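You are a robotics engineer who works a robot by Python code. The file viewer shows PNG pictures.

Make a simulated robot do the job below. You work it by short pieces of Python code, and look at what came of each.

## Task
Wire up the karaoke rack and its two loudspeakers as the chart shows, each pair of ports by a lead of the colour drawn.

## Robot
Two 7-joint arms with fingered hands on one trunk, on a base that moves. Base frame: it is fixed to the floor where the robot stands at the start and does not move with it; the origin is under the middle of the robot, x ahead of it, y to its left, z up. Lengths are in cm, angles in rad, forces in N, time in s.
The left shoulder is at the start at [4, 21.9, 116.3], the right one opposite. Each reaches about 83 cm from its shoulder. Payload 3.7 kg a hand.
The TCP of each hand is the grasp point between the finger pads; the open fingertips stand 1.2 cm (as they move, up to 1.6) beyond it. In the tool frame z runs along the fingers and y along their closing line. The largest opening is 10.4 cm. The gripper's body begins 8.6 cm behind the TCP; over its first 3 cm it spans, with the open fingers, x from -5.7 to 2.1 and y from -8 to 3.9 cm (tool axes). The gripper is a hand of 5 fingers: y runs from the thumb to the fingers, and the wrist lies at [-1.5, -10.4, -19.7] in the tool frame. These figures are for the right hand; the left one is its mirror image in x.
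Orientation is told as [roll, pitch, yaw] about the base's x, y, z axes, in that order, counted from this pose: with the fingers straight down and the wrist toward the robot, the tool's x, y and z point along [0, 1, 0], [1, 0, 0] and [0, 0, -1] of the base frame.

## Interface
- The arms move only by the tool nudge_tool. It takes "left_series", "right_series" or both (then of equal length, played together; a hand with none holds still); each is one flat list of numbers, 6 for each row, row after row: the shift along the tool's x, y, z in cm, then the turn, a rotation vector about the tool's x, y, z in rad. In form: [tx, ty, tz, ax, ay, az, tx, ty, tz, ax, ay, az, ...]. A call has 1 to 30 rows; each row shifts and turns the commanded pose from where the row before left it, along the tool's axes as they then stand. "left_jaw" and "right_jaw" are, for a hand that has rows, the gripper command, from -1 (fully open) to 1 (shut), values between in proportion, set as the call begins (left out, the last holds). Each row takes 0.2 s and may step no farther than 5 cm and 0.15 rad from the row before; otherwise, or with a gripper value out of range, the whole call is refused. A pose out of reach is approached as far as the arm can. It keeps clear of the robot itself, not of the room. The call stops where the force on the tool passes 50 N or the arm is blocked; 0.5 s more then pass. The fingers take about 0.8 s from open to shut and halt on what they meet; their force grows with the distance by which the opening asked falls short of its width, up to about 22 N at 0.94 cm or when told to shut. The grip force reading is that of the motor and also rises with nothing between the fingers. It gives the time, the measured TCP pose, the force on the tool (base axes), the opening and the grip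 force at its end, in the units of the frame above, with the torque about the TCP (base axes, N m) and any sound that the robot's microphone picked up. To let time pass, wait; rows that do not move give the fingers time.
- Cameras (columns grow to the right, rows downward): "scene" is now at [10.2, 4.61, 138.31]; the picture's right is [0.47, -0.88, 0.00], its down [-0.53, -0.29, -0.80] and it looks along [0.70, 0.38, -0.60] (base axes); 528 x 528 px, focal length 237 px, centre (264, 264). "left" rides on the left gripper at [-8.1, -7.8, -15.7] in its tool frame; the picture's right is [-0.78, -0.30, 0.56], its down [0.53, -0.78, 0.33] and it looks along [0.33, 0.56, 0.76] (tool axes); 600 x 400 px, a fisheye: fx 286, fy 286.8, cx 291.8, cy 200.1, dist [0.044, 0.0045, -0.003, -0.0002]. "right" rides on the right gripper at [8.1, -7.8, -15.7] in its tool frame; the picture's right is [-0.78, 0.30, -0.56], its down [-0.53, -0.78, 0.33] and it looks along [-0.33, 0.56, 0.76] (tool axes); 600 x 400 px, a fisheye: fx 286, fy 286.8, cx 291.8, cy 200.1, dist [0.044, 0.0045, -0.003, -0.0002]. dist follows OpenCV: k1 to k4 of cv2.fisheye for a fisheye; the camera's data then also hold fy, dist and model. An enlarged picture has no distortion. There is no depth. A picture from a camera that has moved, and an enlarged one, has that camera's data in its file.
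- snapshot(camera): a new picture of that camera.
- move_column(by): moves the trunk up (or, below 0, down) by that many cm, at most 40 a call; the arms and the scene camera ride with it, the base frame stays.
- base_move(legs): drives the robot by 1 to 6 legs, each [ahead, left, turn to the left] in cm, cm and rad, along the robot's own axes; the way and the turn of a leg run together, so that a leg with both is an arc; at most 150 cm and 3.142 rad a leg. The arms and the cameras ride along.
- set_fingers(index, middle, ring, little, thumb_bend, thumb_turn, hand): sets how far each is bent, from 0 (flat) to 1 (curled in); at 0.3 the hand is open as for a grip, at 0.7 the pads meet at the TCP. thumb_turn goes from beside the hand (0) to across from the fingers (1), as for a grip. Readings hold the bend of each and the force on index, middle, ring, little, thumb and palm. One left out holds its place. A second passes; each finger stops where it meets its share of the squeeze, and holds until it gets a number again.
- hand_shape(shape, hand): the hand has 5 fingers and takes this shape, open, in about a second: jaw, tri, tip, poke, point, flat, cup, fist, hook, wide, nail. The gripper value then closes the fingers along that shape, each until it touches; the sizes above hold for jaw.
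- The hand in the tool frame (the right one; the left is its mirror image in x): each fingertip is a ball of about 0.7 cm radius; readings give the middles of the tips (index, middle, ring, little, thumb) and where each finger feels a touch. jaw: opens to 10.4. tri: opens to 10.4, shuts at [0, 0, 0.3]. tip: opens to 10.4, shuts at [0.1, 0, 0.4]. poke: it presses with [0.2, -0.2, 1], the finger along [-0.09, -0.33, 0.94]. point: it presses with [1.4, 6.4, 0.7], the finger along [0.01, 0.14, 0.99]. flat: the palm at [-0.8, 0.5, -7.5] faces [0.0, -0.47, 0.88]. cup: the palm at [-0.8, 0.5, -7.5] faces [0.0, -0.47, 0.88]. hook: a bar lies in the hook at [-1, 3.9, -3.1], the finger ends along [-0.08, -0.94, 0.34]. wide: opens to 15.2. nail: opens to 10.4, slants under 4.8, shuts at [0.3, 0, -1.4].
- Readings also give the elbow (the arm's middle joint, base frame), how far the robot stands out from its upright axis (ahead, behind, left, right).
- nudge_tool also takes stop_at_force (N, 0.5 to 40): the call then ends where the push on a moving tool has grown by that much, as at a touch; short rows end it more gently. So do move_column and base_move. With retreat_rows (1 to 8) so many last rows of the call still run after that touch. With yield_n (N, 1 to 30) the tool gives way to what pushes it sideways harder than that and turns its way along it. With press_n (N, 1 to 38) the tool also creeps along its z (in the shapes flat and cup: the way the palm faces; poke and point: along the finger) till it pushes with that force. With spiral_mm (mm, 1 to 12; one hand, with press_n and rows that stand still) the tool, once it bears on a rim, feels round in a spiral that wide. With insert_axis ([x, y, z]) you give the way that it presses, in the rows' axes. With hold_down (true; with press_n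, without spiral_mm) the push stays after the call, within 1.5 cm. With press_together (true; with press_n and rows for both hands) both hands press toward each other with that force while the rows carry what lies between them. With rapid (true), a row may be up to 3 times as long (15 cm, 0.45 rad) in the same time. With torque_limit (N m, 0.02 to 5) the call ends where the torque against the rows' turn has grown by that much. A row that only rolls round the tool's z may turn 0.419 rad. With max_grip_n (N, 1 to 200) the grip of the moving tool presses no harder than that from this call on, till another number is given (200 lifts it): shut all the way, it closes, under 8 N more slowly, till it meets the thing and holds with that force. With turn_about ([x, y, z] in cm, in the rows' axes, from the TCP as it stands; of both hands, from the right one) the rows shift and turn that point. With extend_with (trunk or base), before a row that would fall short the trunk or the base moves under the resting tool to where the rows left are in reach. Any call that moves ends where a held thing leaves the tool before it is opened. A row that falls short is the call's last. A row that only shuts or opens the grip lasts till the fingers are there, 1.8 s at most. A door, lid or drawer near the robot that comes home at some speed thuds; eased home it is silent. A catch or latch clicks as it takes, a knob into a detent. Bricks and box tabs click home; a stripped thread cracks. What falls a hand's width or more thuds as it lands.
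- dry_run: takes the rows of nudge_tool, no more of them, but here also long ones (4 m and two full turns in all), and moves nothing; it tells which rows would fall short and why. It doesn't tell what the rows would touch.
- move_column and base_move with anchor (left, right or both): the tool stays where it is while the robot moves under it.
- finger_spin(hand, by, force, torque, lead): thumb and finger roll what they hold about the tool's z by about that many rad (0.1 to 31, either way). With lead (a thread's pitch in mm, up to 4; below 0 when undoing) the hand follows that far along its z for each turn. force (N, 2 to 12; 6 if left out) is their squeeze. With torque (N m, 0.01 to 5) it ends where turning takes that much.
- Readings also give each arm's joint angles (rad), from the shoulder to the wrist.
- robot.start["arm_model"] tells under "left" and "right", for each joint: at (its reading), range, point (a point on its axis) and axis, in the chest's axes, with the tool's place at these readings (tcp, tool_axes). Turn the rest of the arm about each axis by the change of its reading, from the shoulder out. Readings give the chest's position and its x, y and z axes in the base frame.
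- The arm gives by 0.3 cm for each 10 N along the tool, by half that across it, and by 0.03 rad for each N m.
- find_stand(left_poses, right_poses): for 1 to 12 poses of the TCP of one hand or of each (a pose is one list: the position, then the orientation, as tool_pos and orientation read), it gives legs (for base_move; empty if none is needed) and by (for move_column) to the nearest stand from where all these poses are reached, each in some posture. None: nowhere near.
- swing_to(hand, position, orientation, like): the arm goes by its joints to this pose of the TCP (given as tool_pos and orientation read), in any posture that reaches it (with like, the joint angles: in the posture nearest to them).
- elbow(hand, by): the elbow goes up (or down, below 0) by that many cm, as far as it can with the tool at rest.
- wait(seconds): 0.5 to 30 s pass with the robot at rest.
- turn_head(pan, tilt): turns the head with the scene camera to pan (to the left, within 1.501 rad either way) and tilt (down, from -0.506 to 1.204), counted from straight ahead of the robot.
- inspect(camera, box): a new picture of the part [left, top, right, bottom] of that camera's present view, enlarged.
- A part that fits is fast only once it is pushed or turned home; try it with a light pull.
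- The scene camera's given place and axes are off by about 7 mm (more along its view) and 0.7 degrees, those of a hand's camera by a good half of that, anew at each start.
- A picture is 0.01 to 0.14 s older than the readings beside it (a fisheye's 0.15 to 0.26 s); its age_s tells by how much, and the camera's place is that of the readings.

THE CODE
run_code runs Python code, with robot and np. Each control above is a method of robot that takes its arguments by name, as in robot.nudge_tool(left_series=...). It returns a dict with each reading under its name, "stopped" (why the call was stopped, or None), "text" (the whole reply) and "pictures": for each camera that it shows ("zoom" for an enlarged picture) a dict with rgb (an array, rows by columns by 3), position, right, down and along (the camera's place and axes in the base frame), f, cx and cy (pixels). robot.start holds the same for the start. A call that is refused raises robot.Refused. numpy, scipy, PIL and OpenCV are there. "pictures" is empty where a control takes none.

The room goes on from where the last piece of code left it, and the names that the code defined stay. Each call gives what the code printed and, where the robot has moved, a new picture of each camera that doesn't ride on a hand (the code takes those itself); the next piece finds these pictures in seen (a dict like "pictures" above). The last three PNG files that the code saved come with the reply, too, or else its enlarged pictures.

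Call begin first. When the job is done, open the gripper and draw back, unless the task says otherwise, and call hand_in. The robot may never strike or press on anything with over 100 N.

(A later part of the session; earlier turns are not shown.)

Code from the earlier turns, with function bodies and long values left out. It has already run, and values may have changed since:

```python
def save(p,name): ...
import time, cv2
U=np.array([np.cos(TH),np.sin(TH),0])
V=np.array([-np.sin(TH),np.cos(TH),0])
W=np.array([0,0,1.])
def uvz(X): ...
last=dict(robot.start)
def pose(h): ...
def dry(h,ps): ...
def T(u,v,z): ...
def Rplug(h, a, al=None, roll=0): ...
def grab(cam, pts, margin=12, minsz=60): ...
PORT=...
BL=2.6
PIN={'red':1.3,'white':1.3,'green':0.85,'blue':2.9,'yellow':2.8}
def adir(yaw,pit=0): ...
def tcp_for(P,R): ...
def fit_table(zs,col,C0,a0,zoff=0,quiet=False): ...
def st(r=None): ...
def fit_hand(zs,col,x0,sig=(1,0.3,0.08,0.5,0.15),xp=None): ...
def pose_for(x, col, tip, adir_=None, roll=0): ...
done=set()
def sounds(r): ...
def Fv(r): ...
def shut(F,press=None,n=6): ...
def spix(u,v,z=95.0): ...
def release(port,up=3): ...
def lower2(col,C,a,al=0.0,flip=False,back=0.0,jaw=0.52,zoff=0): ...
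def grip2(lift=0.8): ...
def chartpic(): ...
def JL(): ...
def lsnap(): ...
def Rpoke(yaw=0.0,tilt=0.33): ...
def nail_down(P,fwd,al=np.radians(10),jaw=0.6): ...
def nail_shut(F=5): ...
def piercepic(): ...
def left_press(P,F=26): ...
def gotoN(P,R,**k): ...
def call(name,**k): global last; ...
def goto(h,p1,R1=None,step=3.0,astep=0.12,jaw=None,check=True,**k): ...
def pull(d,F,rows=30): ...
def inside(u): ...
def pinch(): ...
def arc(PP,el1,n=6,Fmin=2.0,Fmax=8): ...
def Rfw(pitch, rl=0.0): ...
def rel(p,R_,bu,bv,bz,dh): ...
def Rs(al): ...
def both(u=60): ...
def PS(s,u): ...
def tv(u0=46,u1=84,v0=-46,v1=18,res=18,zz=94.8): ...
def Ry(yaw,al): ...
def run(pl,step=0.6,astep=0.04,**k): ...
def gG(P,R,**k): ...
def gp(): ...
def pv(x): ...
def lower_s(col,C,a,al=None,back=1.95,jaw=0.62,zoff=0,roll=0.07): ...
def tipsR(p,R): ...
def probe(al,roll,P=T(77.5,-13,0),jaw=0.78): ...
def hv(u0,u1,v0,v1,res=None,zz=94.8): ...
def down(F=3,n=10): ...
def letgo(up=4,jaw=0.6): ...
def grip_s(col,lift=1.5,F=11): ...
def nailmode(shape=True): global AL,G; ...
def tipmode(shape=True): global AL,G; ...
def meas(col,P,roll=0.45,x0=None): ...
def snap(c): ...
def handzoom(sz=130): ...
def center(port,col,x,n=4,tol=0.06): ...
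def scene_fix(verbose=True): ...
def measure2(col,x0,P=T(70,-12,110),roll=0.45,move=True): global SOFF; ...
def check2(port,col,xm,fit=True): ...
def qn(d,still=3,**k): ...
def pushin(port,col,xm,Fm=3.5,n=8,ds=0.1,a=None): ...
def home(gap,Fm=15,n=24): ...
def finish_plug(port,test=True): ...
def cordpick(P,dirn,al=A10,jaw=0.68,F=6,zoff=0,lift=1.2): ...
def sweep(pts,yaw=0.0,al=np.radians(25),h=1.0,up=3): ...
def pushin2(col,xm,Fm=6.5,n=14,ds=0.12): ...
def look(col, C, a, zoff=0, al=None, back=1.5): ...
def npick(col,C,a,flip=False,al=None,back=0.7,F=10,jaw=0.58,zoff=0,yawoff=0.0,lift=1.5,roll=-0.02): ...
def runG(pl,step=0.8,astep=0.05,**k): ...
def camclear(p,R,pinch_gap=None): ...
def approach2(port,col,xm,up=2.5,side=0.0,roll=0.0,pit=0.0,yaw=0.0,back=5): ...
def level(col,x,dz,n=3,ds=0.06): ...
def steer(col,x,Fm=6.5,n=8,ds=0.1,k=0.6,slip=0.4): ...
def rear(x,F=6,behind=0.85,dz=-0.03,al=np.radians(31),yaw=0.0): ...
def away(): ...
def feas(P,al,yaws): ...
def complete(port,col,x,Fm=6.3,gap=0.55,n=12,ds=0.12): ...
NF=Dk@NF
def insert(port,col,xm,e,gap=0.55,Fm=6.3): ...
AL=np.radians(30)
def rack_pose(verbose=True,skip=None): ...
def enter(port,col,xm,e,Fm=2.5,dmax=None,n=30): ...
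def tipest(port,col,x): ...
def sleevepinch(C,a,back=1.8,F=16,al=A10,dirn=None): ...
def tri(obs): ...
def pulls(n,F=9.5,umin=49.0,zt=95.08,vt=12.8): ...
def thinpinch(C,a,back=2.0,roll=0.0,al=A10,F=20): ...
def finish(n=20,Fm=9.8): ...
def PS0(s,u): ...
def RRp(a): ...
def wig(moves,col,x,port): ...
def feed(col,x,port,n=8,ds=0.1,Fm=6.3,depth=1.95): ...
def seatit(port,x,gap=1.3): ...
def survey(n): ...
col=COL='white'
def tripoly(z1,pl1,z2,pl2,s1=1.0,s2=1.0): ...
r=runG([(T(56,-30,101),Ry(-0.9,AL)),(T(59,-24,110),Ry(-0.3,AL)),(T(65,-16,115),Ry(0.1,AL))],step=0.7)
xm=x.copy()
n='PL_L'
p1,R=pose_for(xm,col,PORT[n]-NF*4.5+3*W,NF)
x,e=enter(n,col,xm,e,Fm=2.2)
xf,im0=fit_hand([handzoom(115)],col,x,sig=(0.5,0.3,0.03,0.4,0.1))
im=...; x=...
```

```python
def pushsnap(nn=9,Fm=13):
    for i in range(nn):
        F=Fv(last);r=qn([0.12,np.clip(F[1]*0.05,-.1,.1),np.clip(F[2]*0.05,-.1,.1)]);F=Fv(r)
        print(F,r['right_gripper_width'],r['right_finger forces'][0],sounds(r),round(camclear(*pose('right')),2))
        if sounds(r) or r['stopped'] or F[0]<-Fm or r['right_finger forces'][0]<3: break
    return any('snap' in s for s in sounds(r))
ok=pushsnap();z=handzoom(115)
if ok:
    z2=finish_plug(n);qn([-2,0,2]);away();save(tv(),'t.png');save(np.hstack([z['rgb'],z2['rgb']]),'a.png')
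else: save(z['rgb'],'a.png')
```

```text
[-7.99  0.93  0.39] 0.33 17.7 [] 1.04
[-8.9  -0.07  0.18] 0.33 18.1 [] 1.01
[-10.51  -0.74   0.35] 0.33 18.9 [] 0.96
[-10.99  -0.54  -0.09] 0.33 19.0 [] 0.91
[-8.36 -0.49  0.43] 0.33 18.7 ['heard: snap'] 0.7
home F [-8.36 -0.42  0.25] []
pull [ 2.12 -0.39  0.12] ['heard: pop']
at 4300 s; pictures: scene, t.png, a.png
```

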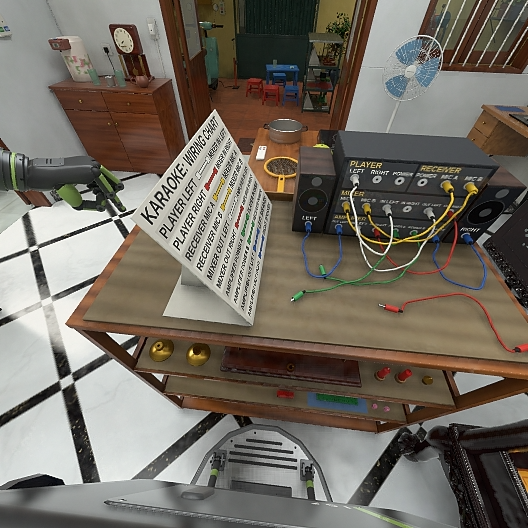

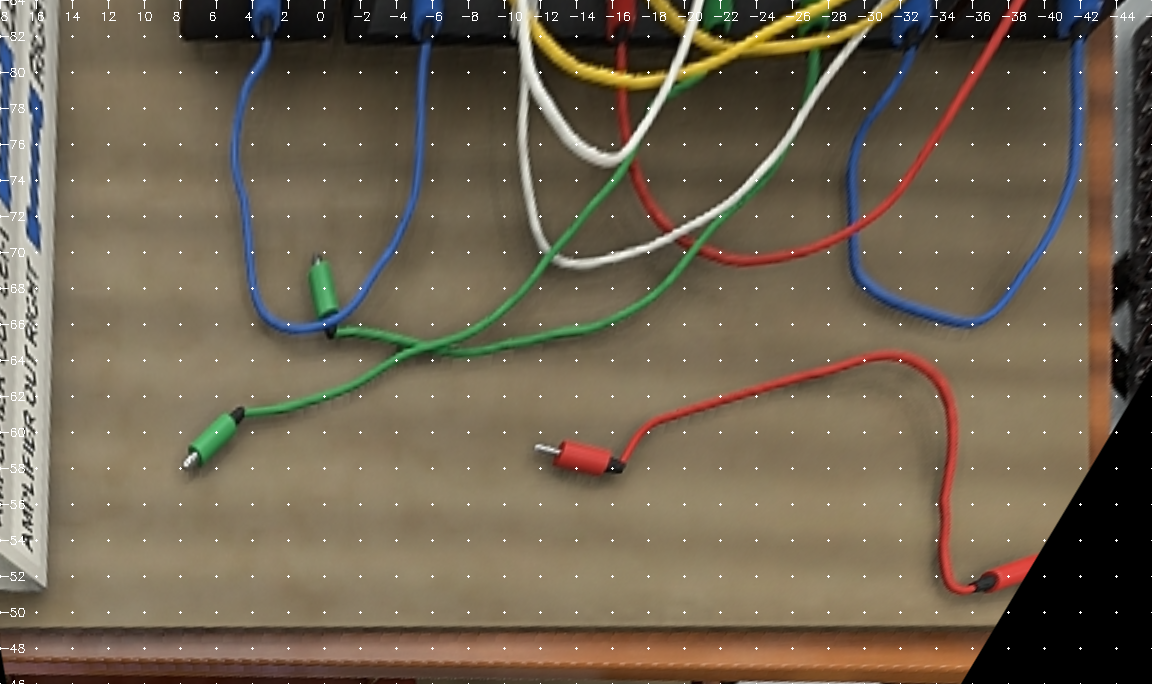

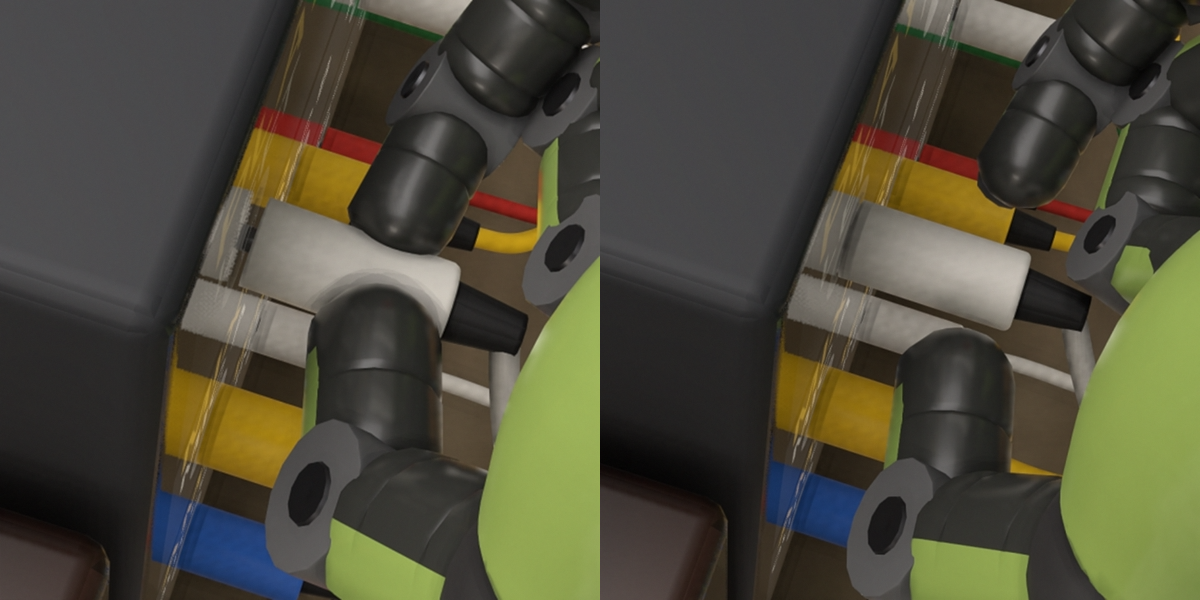

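```python
done.discard('PL_L')
print(BL,PIN)
xg=np.array([0.75,0.0,-0.25,0,0])
p2,R=pose_for(xg,col,PORT[n]+NF*1.5,NF)
gG(T(66,-14,120),Rplug('right',adir(0.2)),step=1.5,astep=0.1)
goto('right',p2+3.5*W-1.5*NF,R,step=1.0,jaw=0.56);call('wait',seconds=0.5)
pr,Rr=rack_pose(False);p,R0=pose('right');print('corr',np.round(pr-p,2))
save(handzoom(160)['rgb'],'a.png')
```

```text
2.6 {'red': 1.3, 'white': 1.3, 'green': 0.85, 'blue': 2.9, 'yellow': 2.92}
corr [0. 0. 0.]
at 4309 s; pictures: scene, a.png
```

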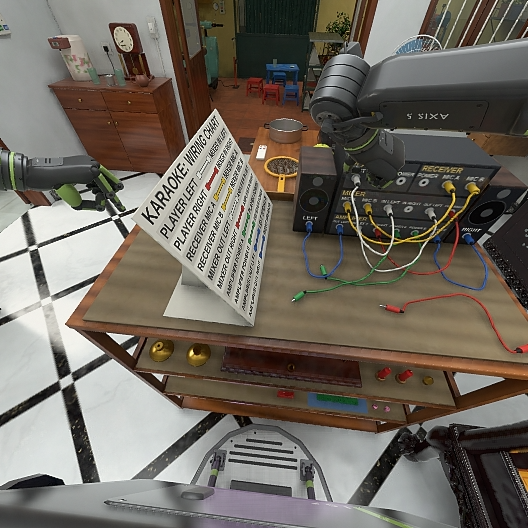

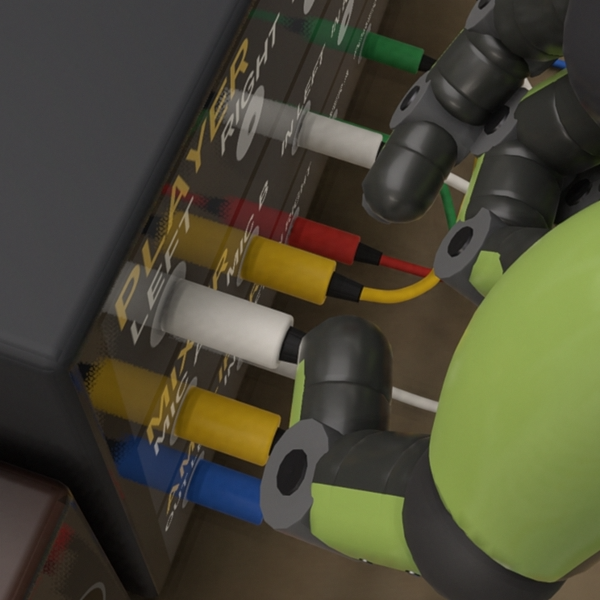

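```python
goto('right',p2+1.5*W,R,step=0.5,stop_at_force=3,check=False)
r=goto('right',p2+0.1*NF,R,step=0.3,stop_at_force=2.5,check=False);call('wait',seconds=0.5);st()
x,im=fit_hand([handzoom(115)],col,xg,sig=(0.5,0.3,0.01,0.4,0.01));save(im,'a.png')
```

```text
tcp [ 79.6   -4.81 111.35] F [0.07 0.03 0.  ] w 2.22 ff 0.1 0.0 tips [0.18, 1.81, -1.35] [0.3, -1.9, -1.52] []
in hand [1.122, -0.064, -0.252, -0.162, -0.001, 0.0, -0.0]
at 4312 s; pictures: scene, a.png
```

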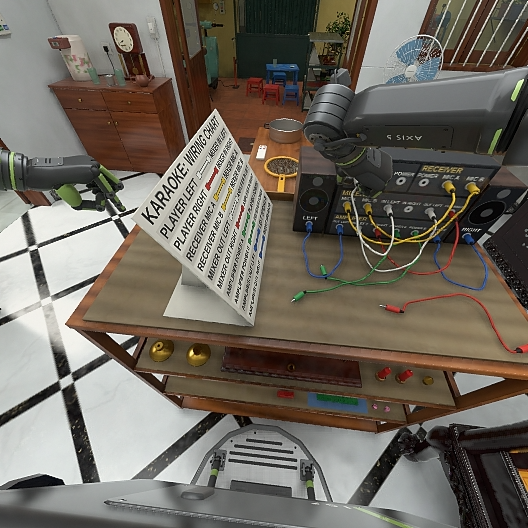

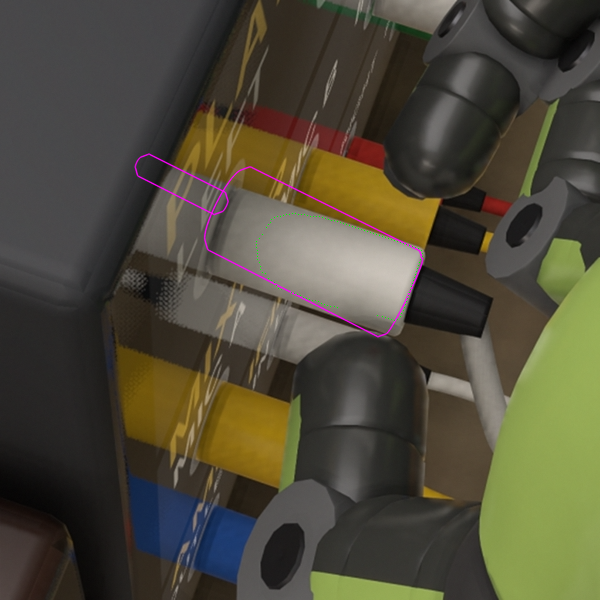

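```python
qn([0.3,0,0]);print(camclear(*pose('right')))
r=shut(6);st(r);print(sounds(r));r=shut(14);st(r);print(sounds(r));z0=handzoom(115)
for i in range(9):
    F=Fv(last);r=qn([0.1,np.clip(F[1]*0.05,-.1,.1),np.clip(F[2]*0.05,-.1,.1)]);F=Fv(r)
    print(F,r['right_gripper_width'],r['right_finger forces'][0],sounds(r),round(camclear(*pose('right')),2))
    if r['stopped'] or F[0]<-11 or r['right_finger forces'][0]<3: break
save(np.hstack([z0['rgb'],handzoom(115)['rgb']]),'a.png')
```

```text
1.816508580279318
tcp [ 79.72  -4.95 111.31] F [-0.41 -1.18  0.4 ] w 0.53 ff 5.5 2.9 tips [0.27, 0.88, -1.37] [0.17, -1.28, -1.5] []
[]
tcp [ 79.96  -4.96 111.54] F [ 0.93 -2.6   2.42] w 0.42 ff 15.4 11.1 tips [0.84, 0.78, -1.43] [0.04, -1.31, -1.36] []
[]
[ 0.85 -1.98  2.43] 0.46 13.6 [] 1.66
[-1.27  0.47  0.85] 0.45 12.0 [] 1.67
[-3.13  2.04  0.67] 0.41 11.8 [] 1.64
STOPPED nudge_tool stopped in row 4 (right hand): the held thing left the tool; the commanded pose is now the measured one
[-1.51  1.51  3.66] 0.0 0.0 ['stopped in row 4 (right hand): the held thing left the tool; the commanded pose is now the measured one'] 1.49
at 4321 s; pictures: scene, a.png
```

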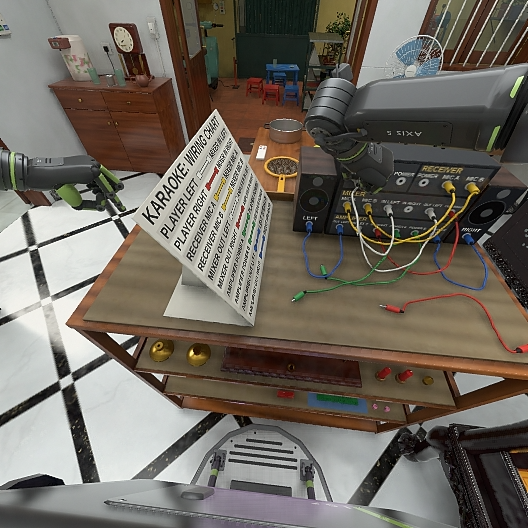

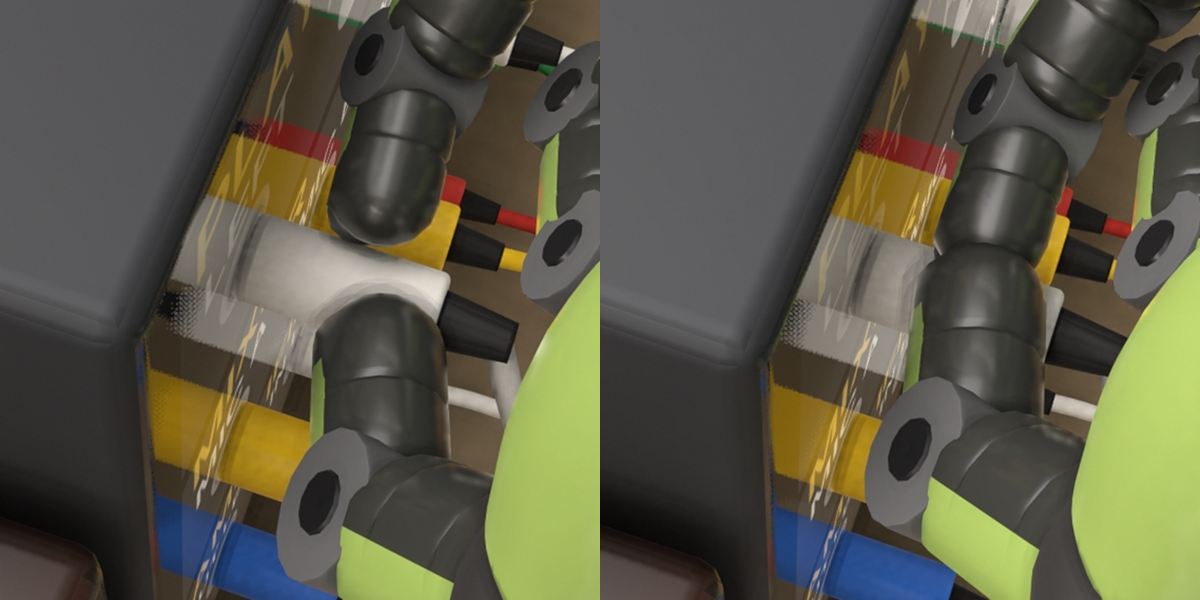

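```python
st();print(last['time_s'] if 'time_s' in last else '')
qn([0,0,0.5]);call('nudge_tool',right_series=[0]*24,right_jaw=0.58);st()
z0=handzoom(115)
xr=np.array([0.75,0.0,-0.25,0,0])
p2,R=pose_for(xr,col,PORT[n]+NF*1.5,NF)
r=goto('right',p2-1.0*NF-0.1*W,R,step=0.3,stop_at_force=2.5,check=False);call('wait',seconds=0.5);st()
save(np.hstack([z0['rgb'],handzoom(115)['rgb']]),'a.png')
```

```text
tcp [ 80.17  -4.96 112.08] F [-1.49  1.52  3.66] w 0.0 ff 0.0 8.0 tips [0.32, 0.47, -1.32] [0.43, -0.73, -1.6] []
4321.3
tcp [ 80.07  -5.   112.07] F [-0.03 -0.2  -0.07] w 2.12 ff 0.1 0.0 tips [0.29, 1.82, -1.27] [0.31, -1.85, -1.45] []
tcp [ 78.3   -4.61 111.25] F [-0.34  0.1   0.08] w 2.12 ff 0.0 0.0 tips [0.29, 1.82, -1.27] [0.31, -1.85, -1.45] []
at 4326 s; pictures: scene, a.png
```

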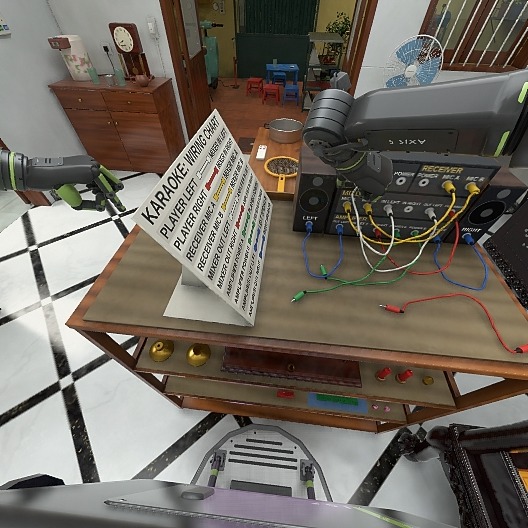

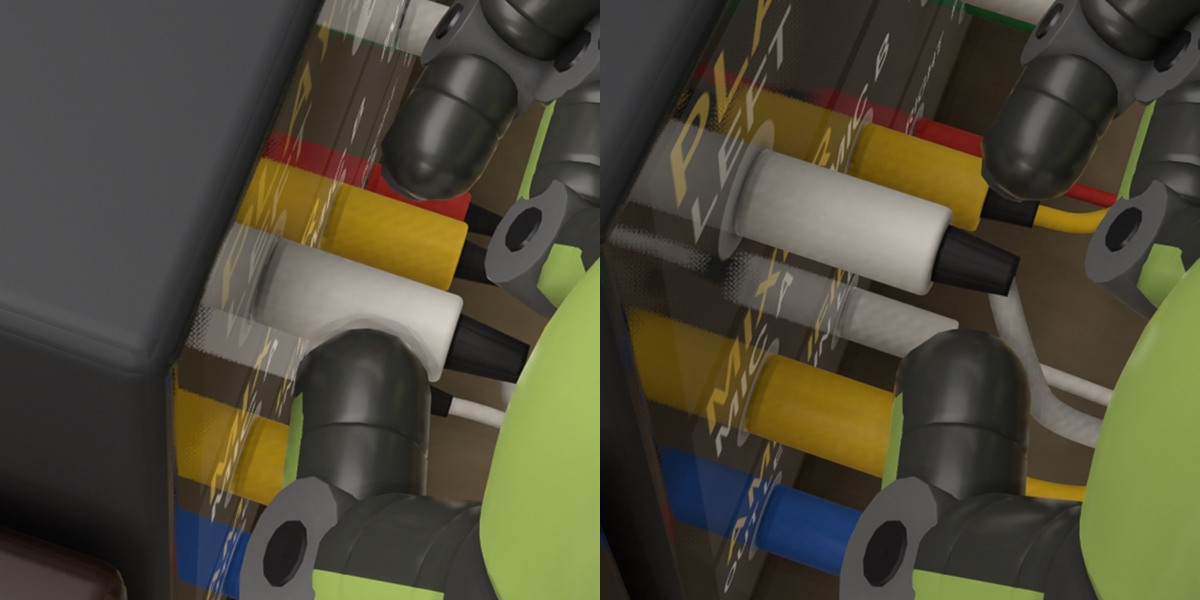

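```python
qn([0,-0.15,0.05])
r=shut(6);st(r);print(r.get('right_touch'));z0=handzoom(115)
if r['right_finger forces'][0]>0.8:
    for i in range(12):
        F=Fv(last);r=qn([0.12,np.clip(F[1]*0.05,-.1,.1),np.clip(F[2]*0.05,-.1,.1)]);F=Fv(r)
        print(F,r['right_gripper_width'],r['right_finger forces'][0],sounds(r))
        if r['stopped'] or F[0]<-11.5 or np.hypot(*F[1:])>4: break
save(np.hstack([z0['rgb'],handzoom(115)['rgb']]),'a.png')
```

```text
tcp [ 78.41  -4.87 111.26] F [-0.74 -1.74  0.26] w 0.27 ff 6.0 2.8 tips [0.3, 0.67, -1.44] [0.36, -1.05, -1.57] []
[[0.53, 0.27, -0.68], None, None, None, [0.11, -0.5, -0.91]]
[-3.09 -1.7   0.95] 0.27 6.2 []
[-5.77 -0.63 -0.21] 0.26 8.3 []
[-8.07 -0.13  0.49] 0.29 10.5 []
[-11.1   -0.24   0.03] 0.29 13.2 []
[-13.09  -0.68   0.08] 0.29 15.5 []
at 4335 s; pictures: scene, a.png
```

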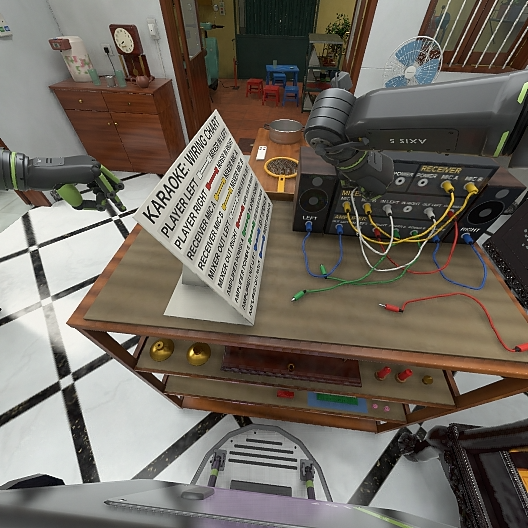

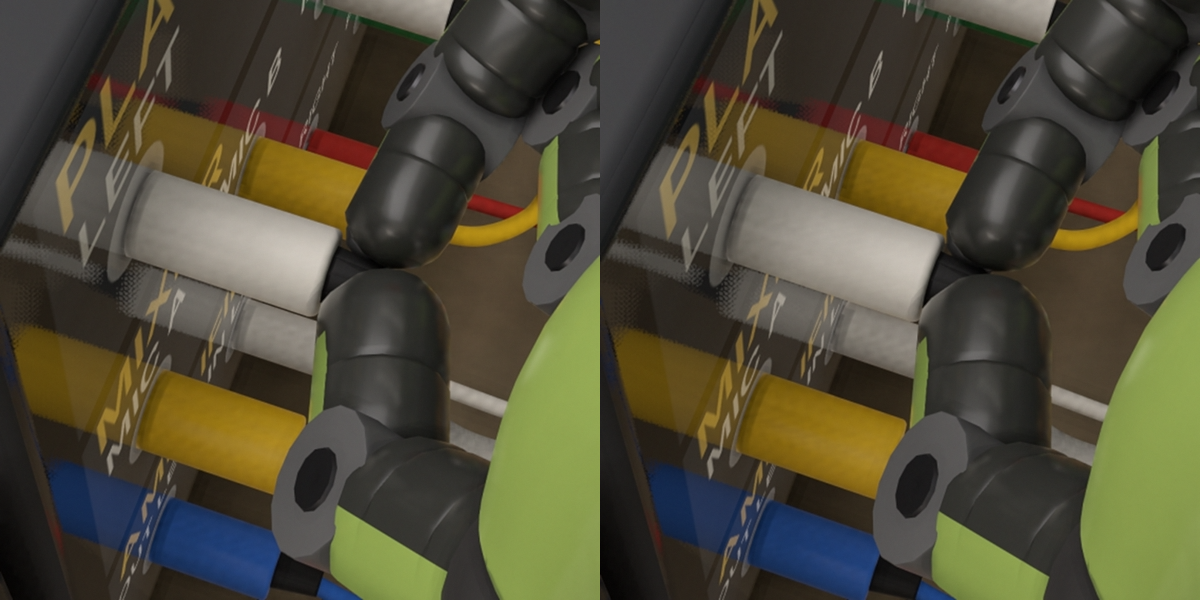

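```python
r=qn([-0.5,0,0]);print(Fv(r),sounds(r))
for i in range(7):
    r=qn([-0.08,0,0]);F=Fv(r);print(F,r['right_finger forces'][0],sounds(r))
    if F[0]>2.5 or sounds(r): break
z0=handzoom(115)
r=qn([0.15,0,0]);print(Fv(r),sounds(r))
for i in range(6):
    r=qn([0.12,0,0]);F=Fv(r);print(F,sounds(r))
    if F[0]<-6: break
save(np.hstack([z0['rgb'],handzoom(115)['rgb']]),'a.png')
```

```text
[-3.73  0.08  2.09] []
[0.48 0.24 1.73] 3.6 []
[1.17 1.86 2.53] 3.7 []
[1.42 2.54 1.94] 3.3 []
[1.68 2.83 1.82] 3.3 []
[2.06 1.8  2.  ] 4.2 []
[1.2  0.73 1.42] 2.8 []
[ 0.46 -0.06  1.53] 3.0 []
[-0.32 -0.15  0.65] []
[-1.94 -0.74  0.61] []
[-5.28  0.68  1.17] []
[-5.76  0.81  1.44] []
[-7.3   1.81  1.66] []
at 4347 s; pictures: scene, a.png
```

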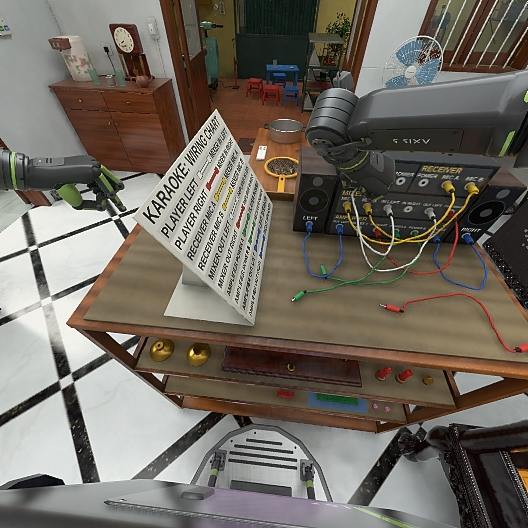

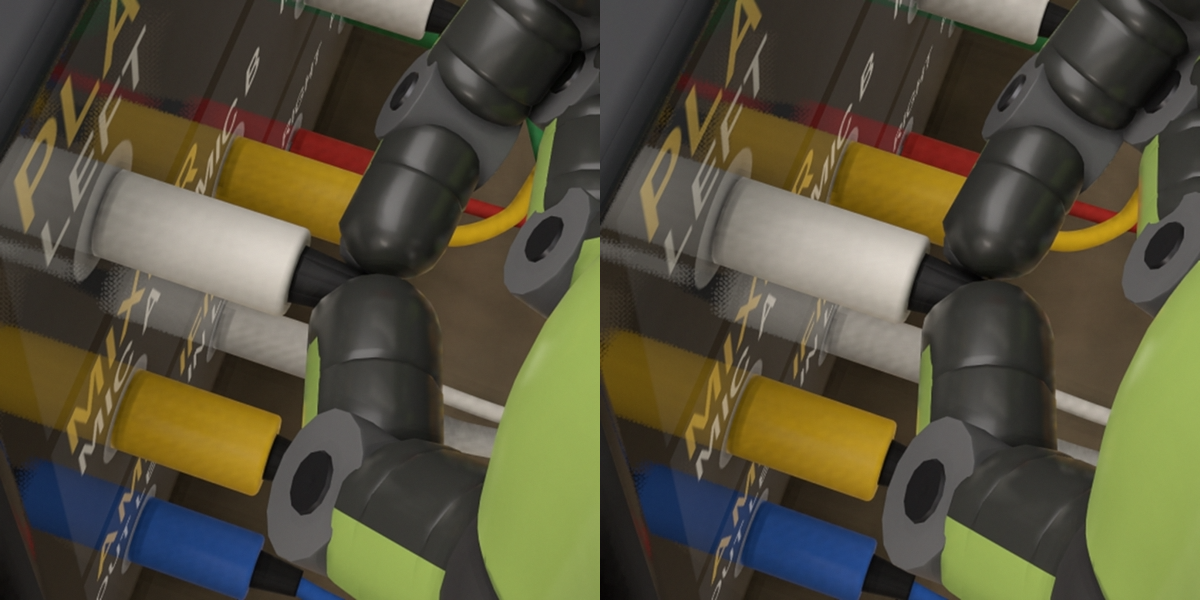

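```python
r=qn([-0.3,0,0]);print(sounds(r));r=call('nudge_tool',right_series=[0]*24,right_jaw=0.58);print(sounds(r));z=handzoom(130)
r=qn([-1.0,0,3],still=0);print(sounds(r));done.add('PL_L');qn([-2,0,2]);away()
save(tv(),'t.png');save(np.hstack([z['rgb'],cv2.resize(grab('scene',[T(66,4,95),T(66,-32,95),T(81,4,117),T(81,-32,117)],margin=1)['rgb'],(600,600))]),'a.png')
```

```text
[]
[]
[]
at 4359 s; pictures: scene, t.png, a.png
```

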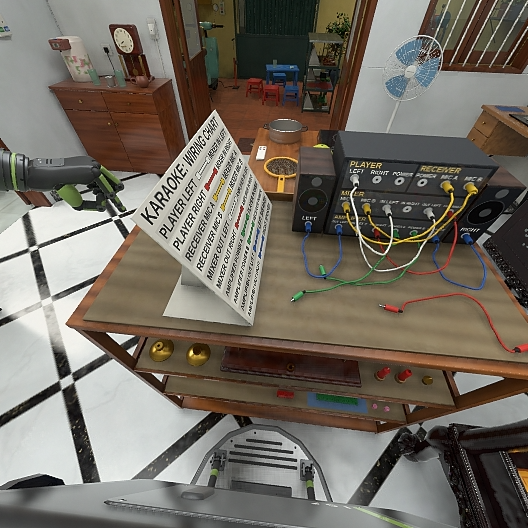

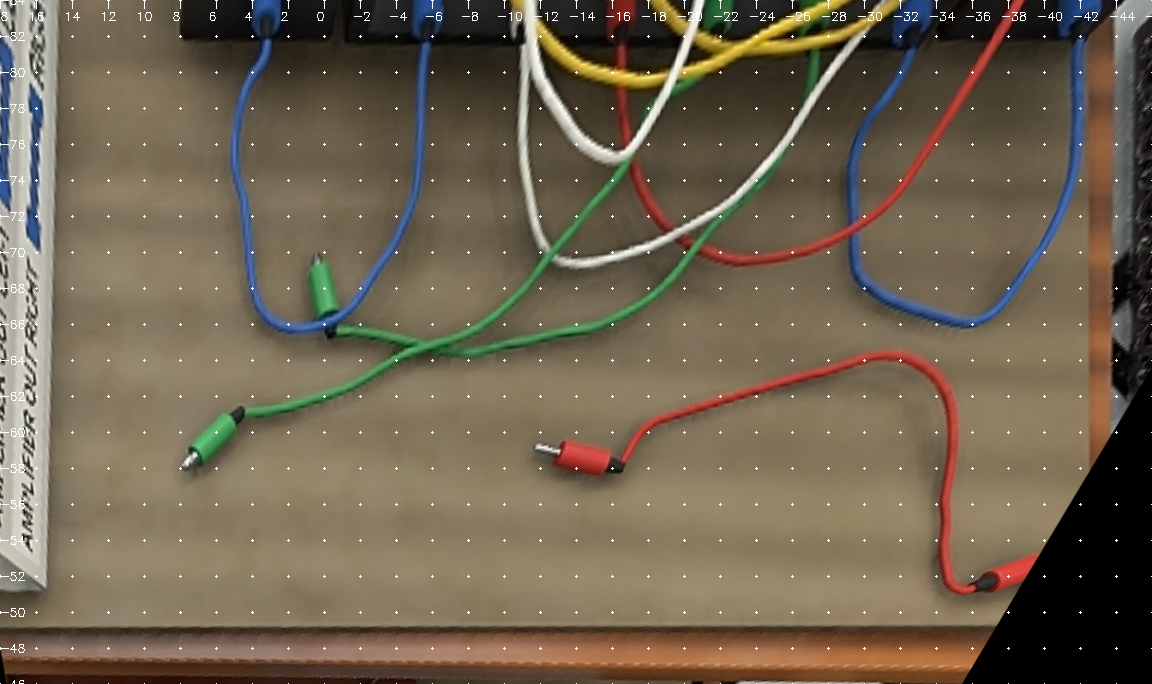

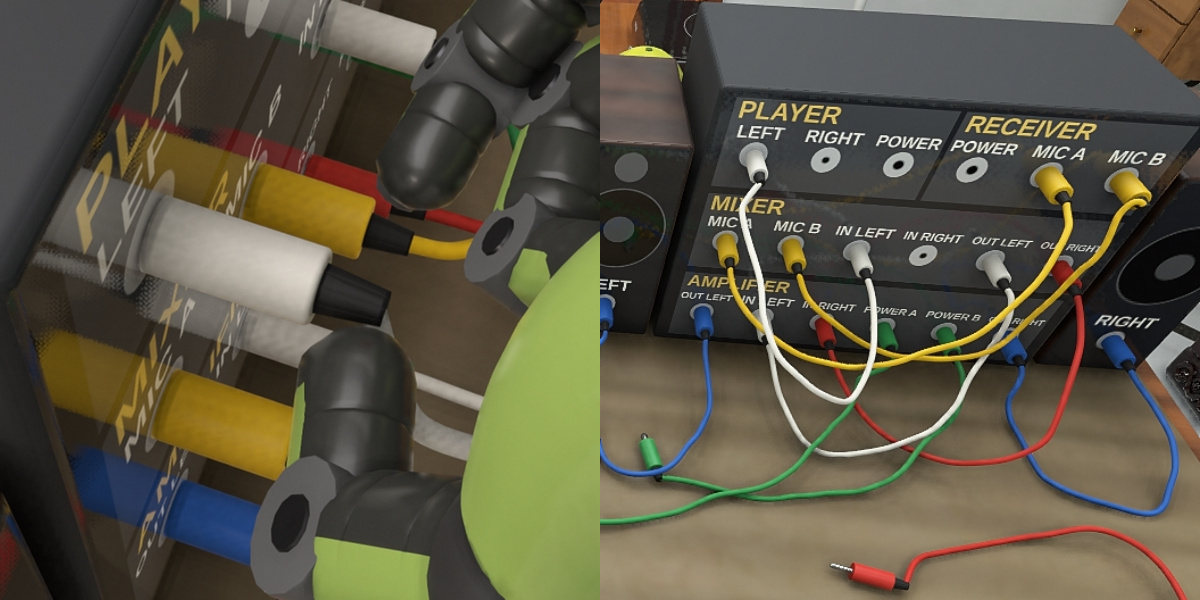

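```python
r=call('base_move',legs=[[-9.3,0,0]]);print([l for l in r['text'].split('\n') if l.startswith('base')])
col=COL='red'
runG([(T(57,-22,112),Ry(1.2,0.5)),(T(57,-17,106),Ry(1.35,AL))],step=1.5,astep=0.1)
P=T(58.5,-14.5,95);C,a,im=fit_table([grab('right',[P],minsz=130)],col,P,adir(1.4));print(uvz(C),a@U,a@V);save(im,'a.png')
for yw in (1.6,1.8,2.0,2.2,2.4):
    R=Rplug('right',adir(yw),roll=-0.02);print(yw,dry('right',[(tcp_for(T(59,4,103),R),R),(tcp_for(T(60,5.7,95.2),R),R)])['text'][:150])
```

```text
[]
[ 57.28 -21.68 111.74] [ 0.6  -0.88  0.2 ] 0.0 []
[ 56.94 -17.32 106.02] [-1.17 -0.53  0.  ] 0.0 []
red C [ 58.12 -13.98  95.  ] yaw 1.337 medres 0.013
[ 58.12 -13.98  95.  ] 0.23138154442292239 0.972863084354866
1.6 every row is in reach
right fingertips at the last pose, as now bent (base frame): [[58.6, 21.3, 95.0], [57.1, 18.2, 97.3], [57.4, 16.4, 97.2], [57.6,
1.8 every row is in reach
right fingertips at the last pose, as now bent (base frame): [[58.4, 21.7, 95.0], [57.6, 18.4, 97.3], [58.2, 16.6, 97.2], [58.8,
2.0 every row is in reach
right fingertips at the last pose, as now bent (base frame): [[58.2, 22.1, 95.0], [58.1, 18.7, 97.3], [59.0, 17.1, 97.2], [59.8,
2.2 every row is in reach
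right fingertips at the last pose, as now bent (base frame): [[58.0, 22.4, 95.0], [58.5, 19.1, 97.3], [59.8, 17.6, 97.2], [60.7,
2.4 right hand would fall short: row 1, 2 (row 1: joint 7 at its end (1 is at the shoulder); short by 2.2 cm and 0.105 rad; another posture of the arm rea
at 4365 s; pictures: scene, a.png
```

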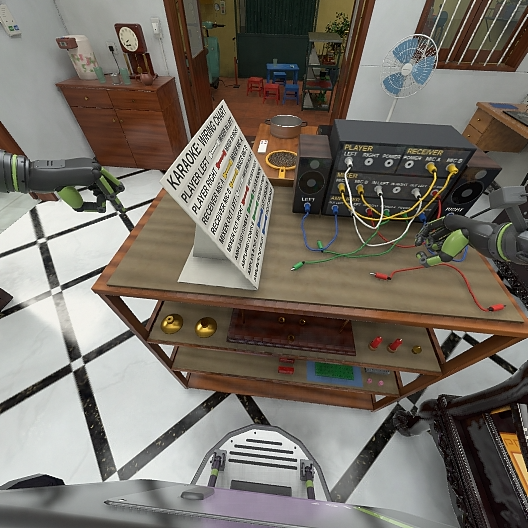

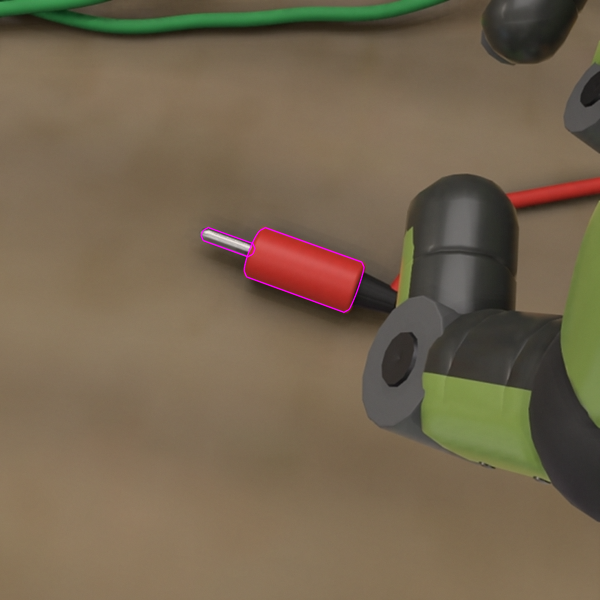

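```python
im=npick(col,C,a,back=0.7,jaw=0.56);r=shut(20,n=6);st(r);save(np.hstack([im,handzoom(130)['rgb']]),'a.png')
```

```text
red C [ 58.19 -14.03  95.  ] yaw 1.345 medres 0.011
red C [ 58.21 -13.99  95.  ] yaw 1.352 medres 0.012
down [95.25 95.21] [0.1, 0.0, 0.0, 0.1, 4.1, 0.1]
tcp [ 58.39 -14.5   93.81] F [-0.9  -0.09  4.09] w 0.66 ff 5.6 7.7 tips [0.33, 1.0, -1.46] [0.38, -1.25, -1.64] []
tcp [ 58.39 -14.52  93.81] F [-0.59  0.38  4.08] w 0.59 ff 9.3 12.6 tips [0.62, 0.85, -1.38] [0.39, -1.3, -1.54] []
[[0.55, 0.4, -1.18], None, None, None, [0.4, -0.93, -1.12]]
tcp [ 58.5  -14.48  95.06] F [ 0.42  0.44 -0.24] w 0.47 ff 4.3 4.5 tips [0.36, 0.85, -1.29] [0.17, -1.3, -1.43] []
[[0.3, 0.34, -1.22], None, None, None, [0.2, -0.77, -1.29]]
tcp [ 58.51 -14.47  95.05] F [-0.21  0.06 -0.15] w 0.44 ff 8.1 8.1 tips [0.54, 0.79, -1.3] [0.17, -1.3, -1.43] []
at 4381 s; pictures: scene, a.png
```

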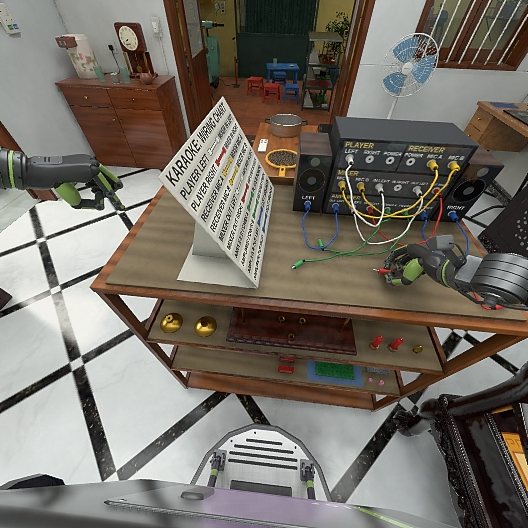

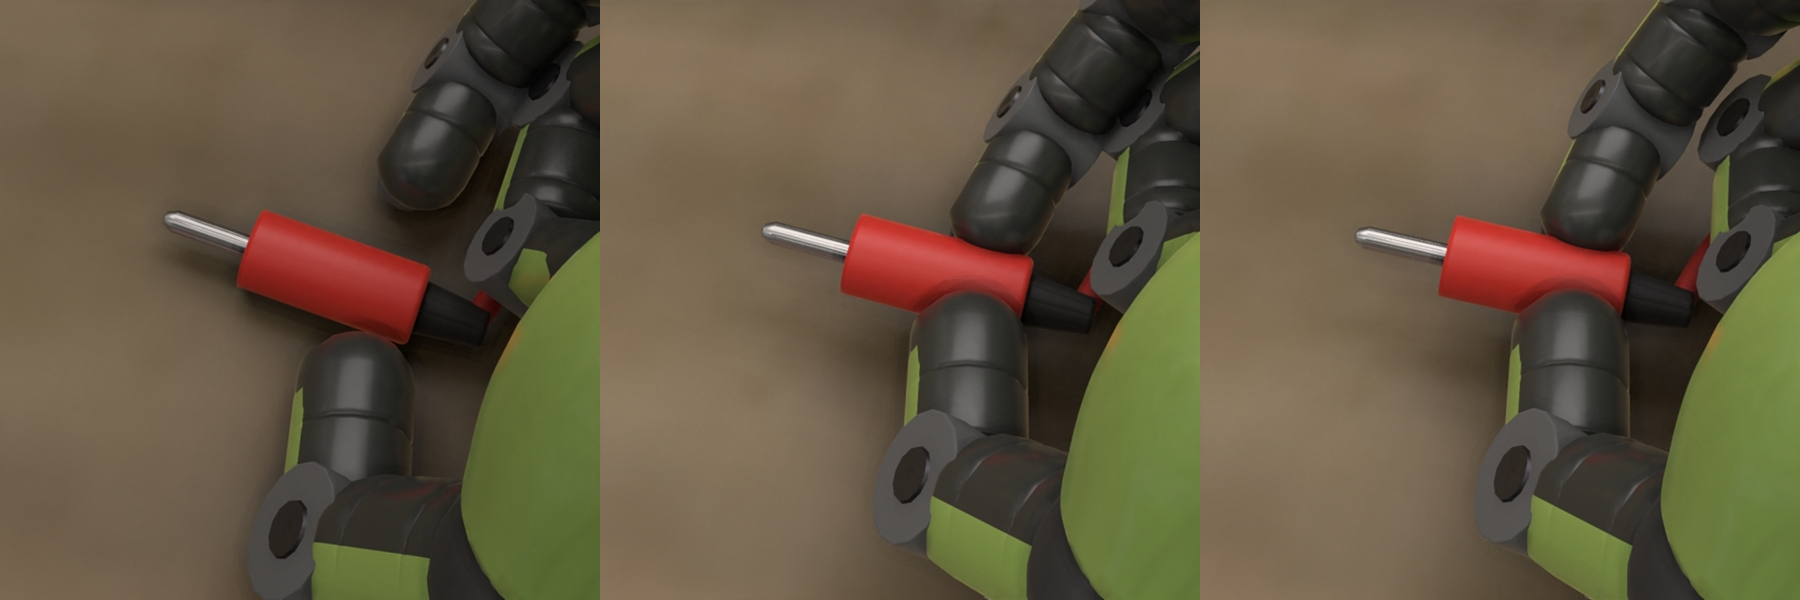

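```python
r=runG([(T(58.5,-14.5,102),Ry(1.3,AL)),(T(57,-16,112),Ry(0.7,AL))],step=0.6)
r=call('base_move',legs=[[9.3,0,0]]);print(uvz(gp()));st()
x,im=measure2(col,np.array([0.8,0.1,-0.25,0.15,0]),P=T(70,-16,115.2));xm=x.copy();print(x)
save(im,'a.png');save(tv(),'t.png')
```

```text
[ 58.47 -14.33 101.93] [ 0.44 -0.32  0.8 ] 8.2 []
[ 57.   -15.99 111.92] [-0.34  0.7   0.  ] 8.8 []
[ 66.4  -15.87 111.82]
tcp [ 66.86 -15.88 110.52] F [ 0.06  1.02 -0.7 ] w 0.44 ff 9.3 9.0 tips [0.43, 0.77, -1.3] [0.17, -1.3, -1.43] []
tcp [ 69.82 -15.46 114.01] F [ 0.23 -0.01 -0.33] w 0.44 ff 9.5 8.8 tips [0.43, 0.77, -1.3] [0.17, -1.3, -1.43] []
rings ['PL_R', 'PL_P', 'RC_P', 'MX_IR'] shift [-0.34  0.01  0.05] rot [-0.0004, -0.0002, -0.0008] res 0.004
scene rings 4 shift [-0.11  0.05  0.  ] rot [-0.0024, 0.0036, -0.0025] res 0.008
in hand [0.688, 0.167, -0.218, 0.123, 0.02, -0.0, -0.0]
in hand [0.684, 0.159, -0.239, 0.11, -0.001, -0.0, 0.0, 0.048, -0.052]
in hand [0.692, 0.134, -0.299, 0.108, 0.001, -0.0, -0.0, 0.003, 0.0]
[ 0.69  0.13 -0.3   0.11  0.  ]
at 4392 s; pictures: scene, a.png, t.png
```

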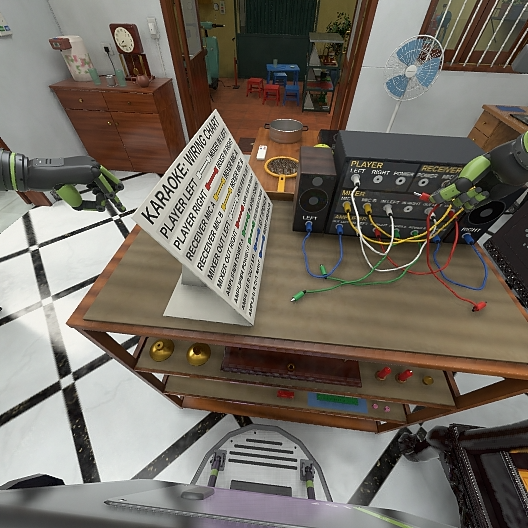

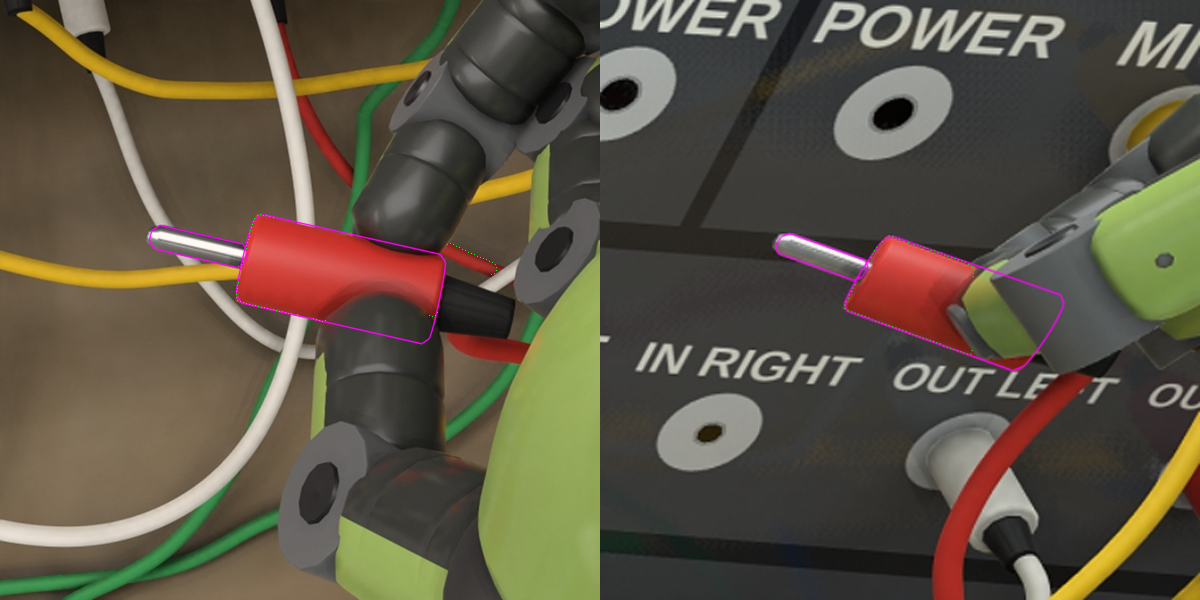

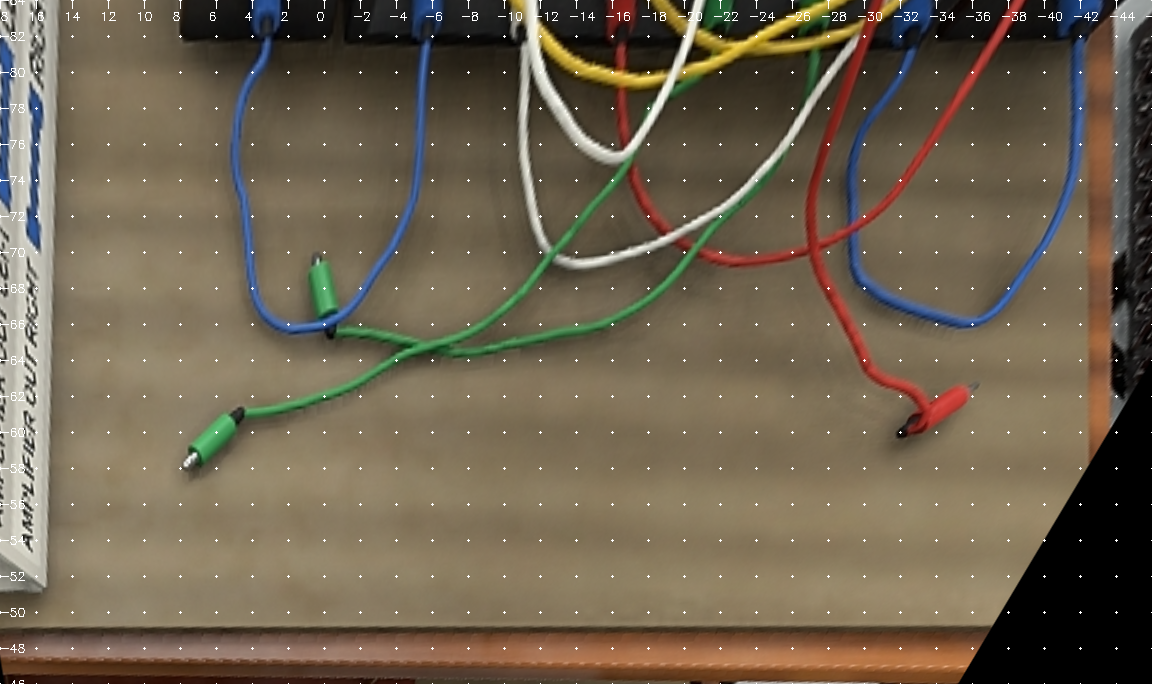

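```python
n='MX_IR'
p1,R=pose_for(xm,col,PORT[n]-NF*2.5+4.5*W,NF);gG(T(72,-18,115),R,step=0.8)
r=goto('right',p1,R,step=0.5,stop_at_force=3,check=False);call('wait',seconds=0.5);st()
save(np.hstack([handzoom(260)['rgb'],cv2.resize(grab('scene',[T(66,-8,95),T(66,-36,95),T(81,-8,117),T(81,-36,117)],margin=1)['rgb'],(600,600))]),'a.png')
```

```text
tcp [ 75.15 -19.94 108.72] F [ 0.05 -0.27 -0.07] w 0.45 ff 9.4 8.7 tips [0.43, 0.77, -1.3] [0.09, -1.25, -1.49] []
at 4398 s; pictures: scene, a.png
```

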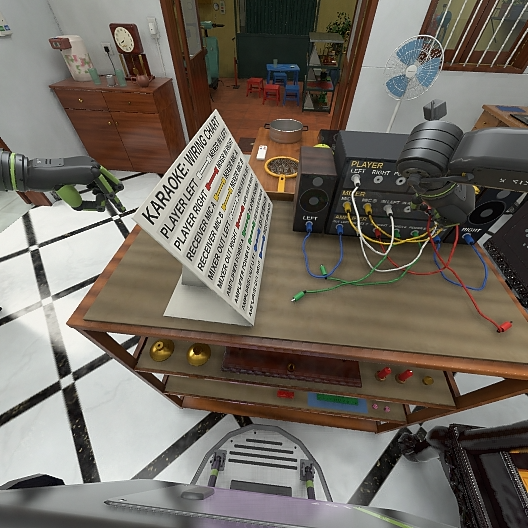

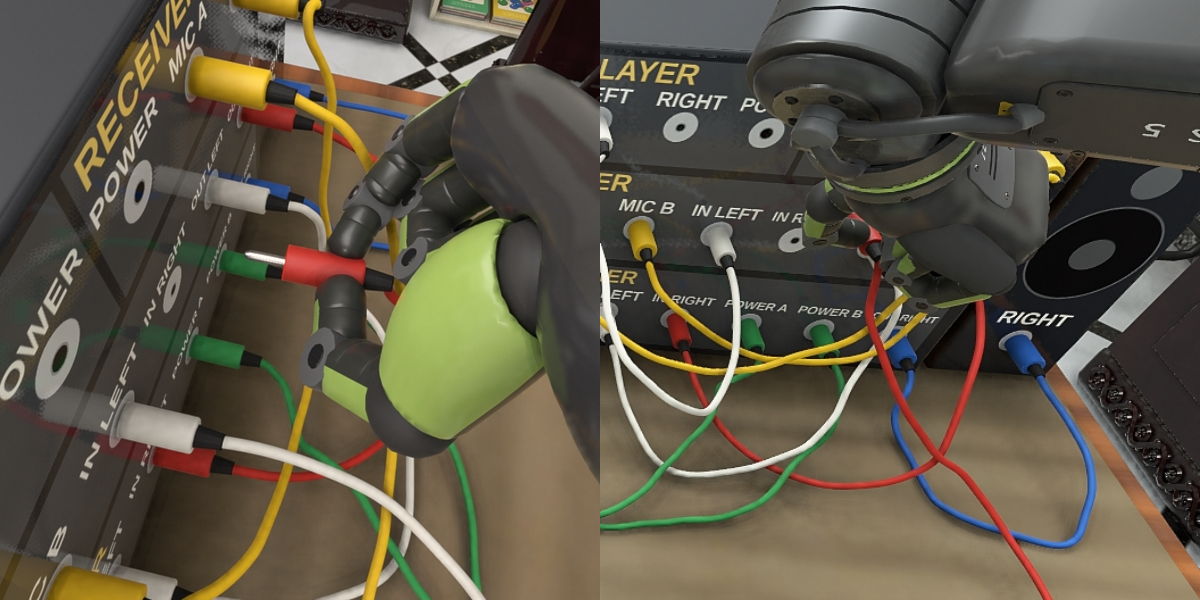

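```python
for ro in (0,-0.12):
    p,R=pose_for(xm,col,PORT[n]+NF*1.7,NF,roll=ro)
    print(ro,'knuckle',uvz(p+R@np.array([1.0,3,-9])),'cam',uvz(p+R@np.array([8.1,-7.8,-15.7])),camclear(p,R))
x,e=approach2(n,col,xm,up=2.5,back=2.5,roll=-0.12)
save(np.hstack([handzoom(260)['rgb'],cv2.resize(grab('scene',[T(66,-8,95),T(66,-36,95),T(81,-8,117),T(81,-36,117)],margin=1)['rgb'],(600,600))]),'a.png')
```

```text
0 knuckle [ 75.47 -22.53 112.45] cam [ 79.55 -12.14 121.79] 1.2532538702996092
-0.12 knuckle [ 75.48 -21.63 112.75] cam [ 79.58 -10.2  120.78] 1.2532538702995966
camera to face with pin 60% in: 2.17
tip-port [-0.5   0.2  -0.17] dir [ 0.03 -0.01] dx [0.04 0.02 0.03]
tip-port [-0.41 -0.03 -0.05] dir [ 0.03 -0.01] dx [0.04 0.02 0.03]
q [1.888, 0.571, -2.11, 1.58, -2.077, 1.695, -0.312] elbow [ 48.27 -27.04 128.89]
tcp [ 77.27 -20.19 104.17] F [-0.15  0.19 -0.3 ] w 0.34 ff 9.2 8.3 tips [0.51, 0.79, -1.25] [0.15, -1.13, -1.48] []
at 4403 s; pictures: scene, a.png
```

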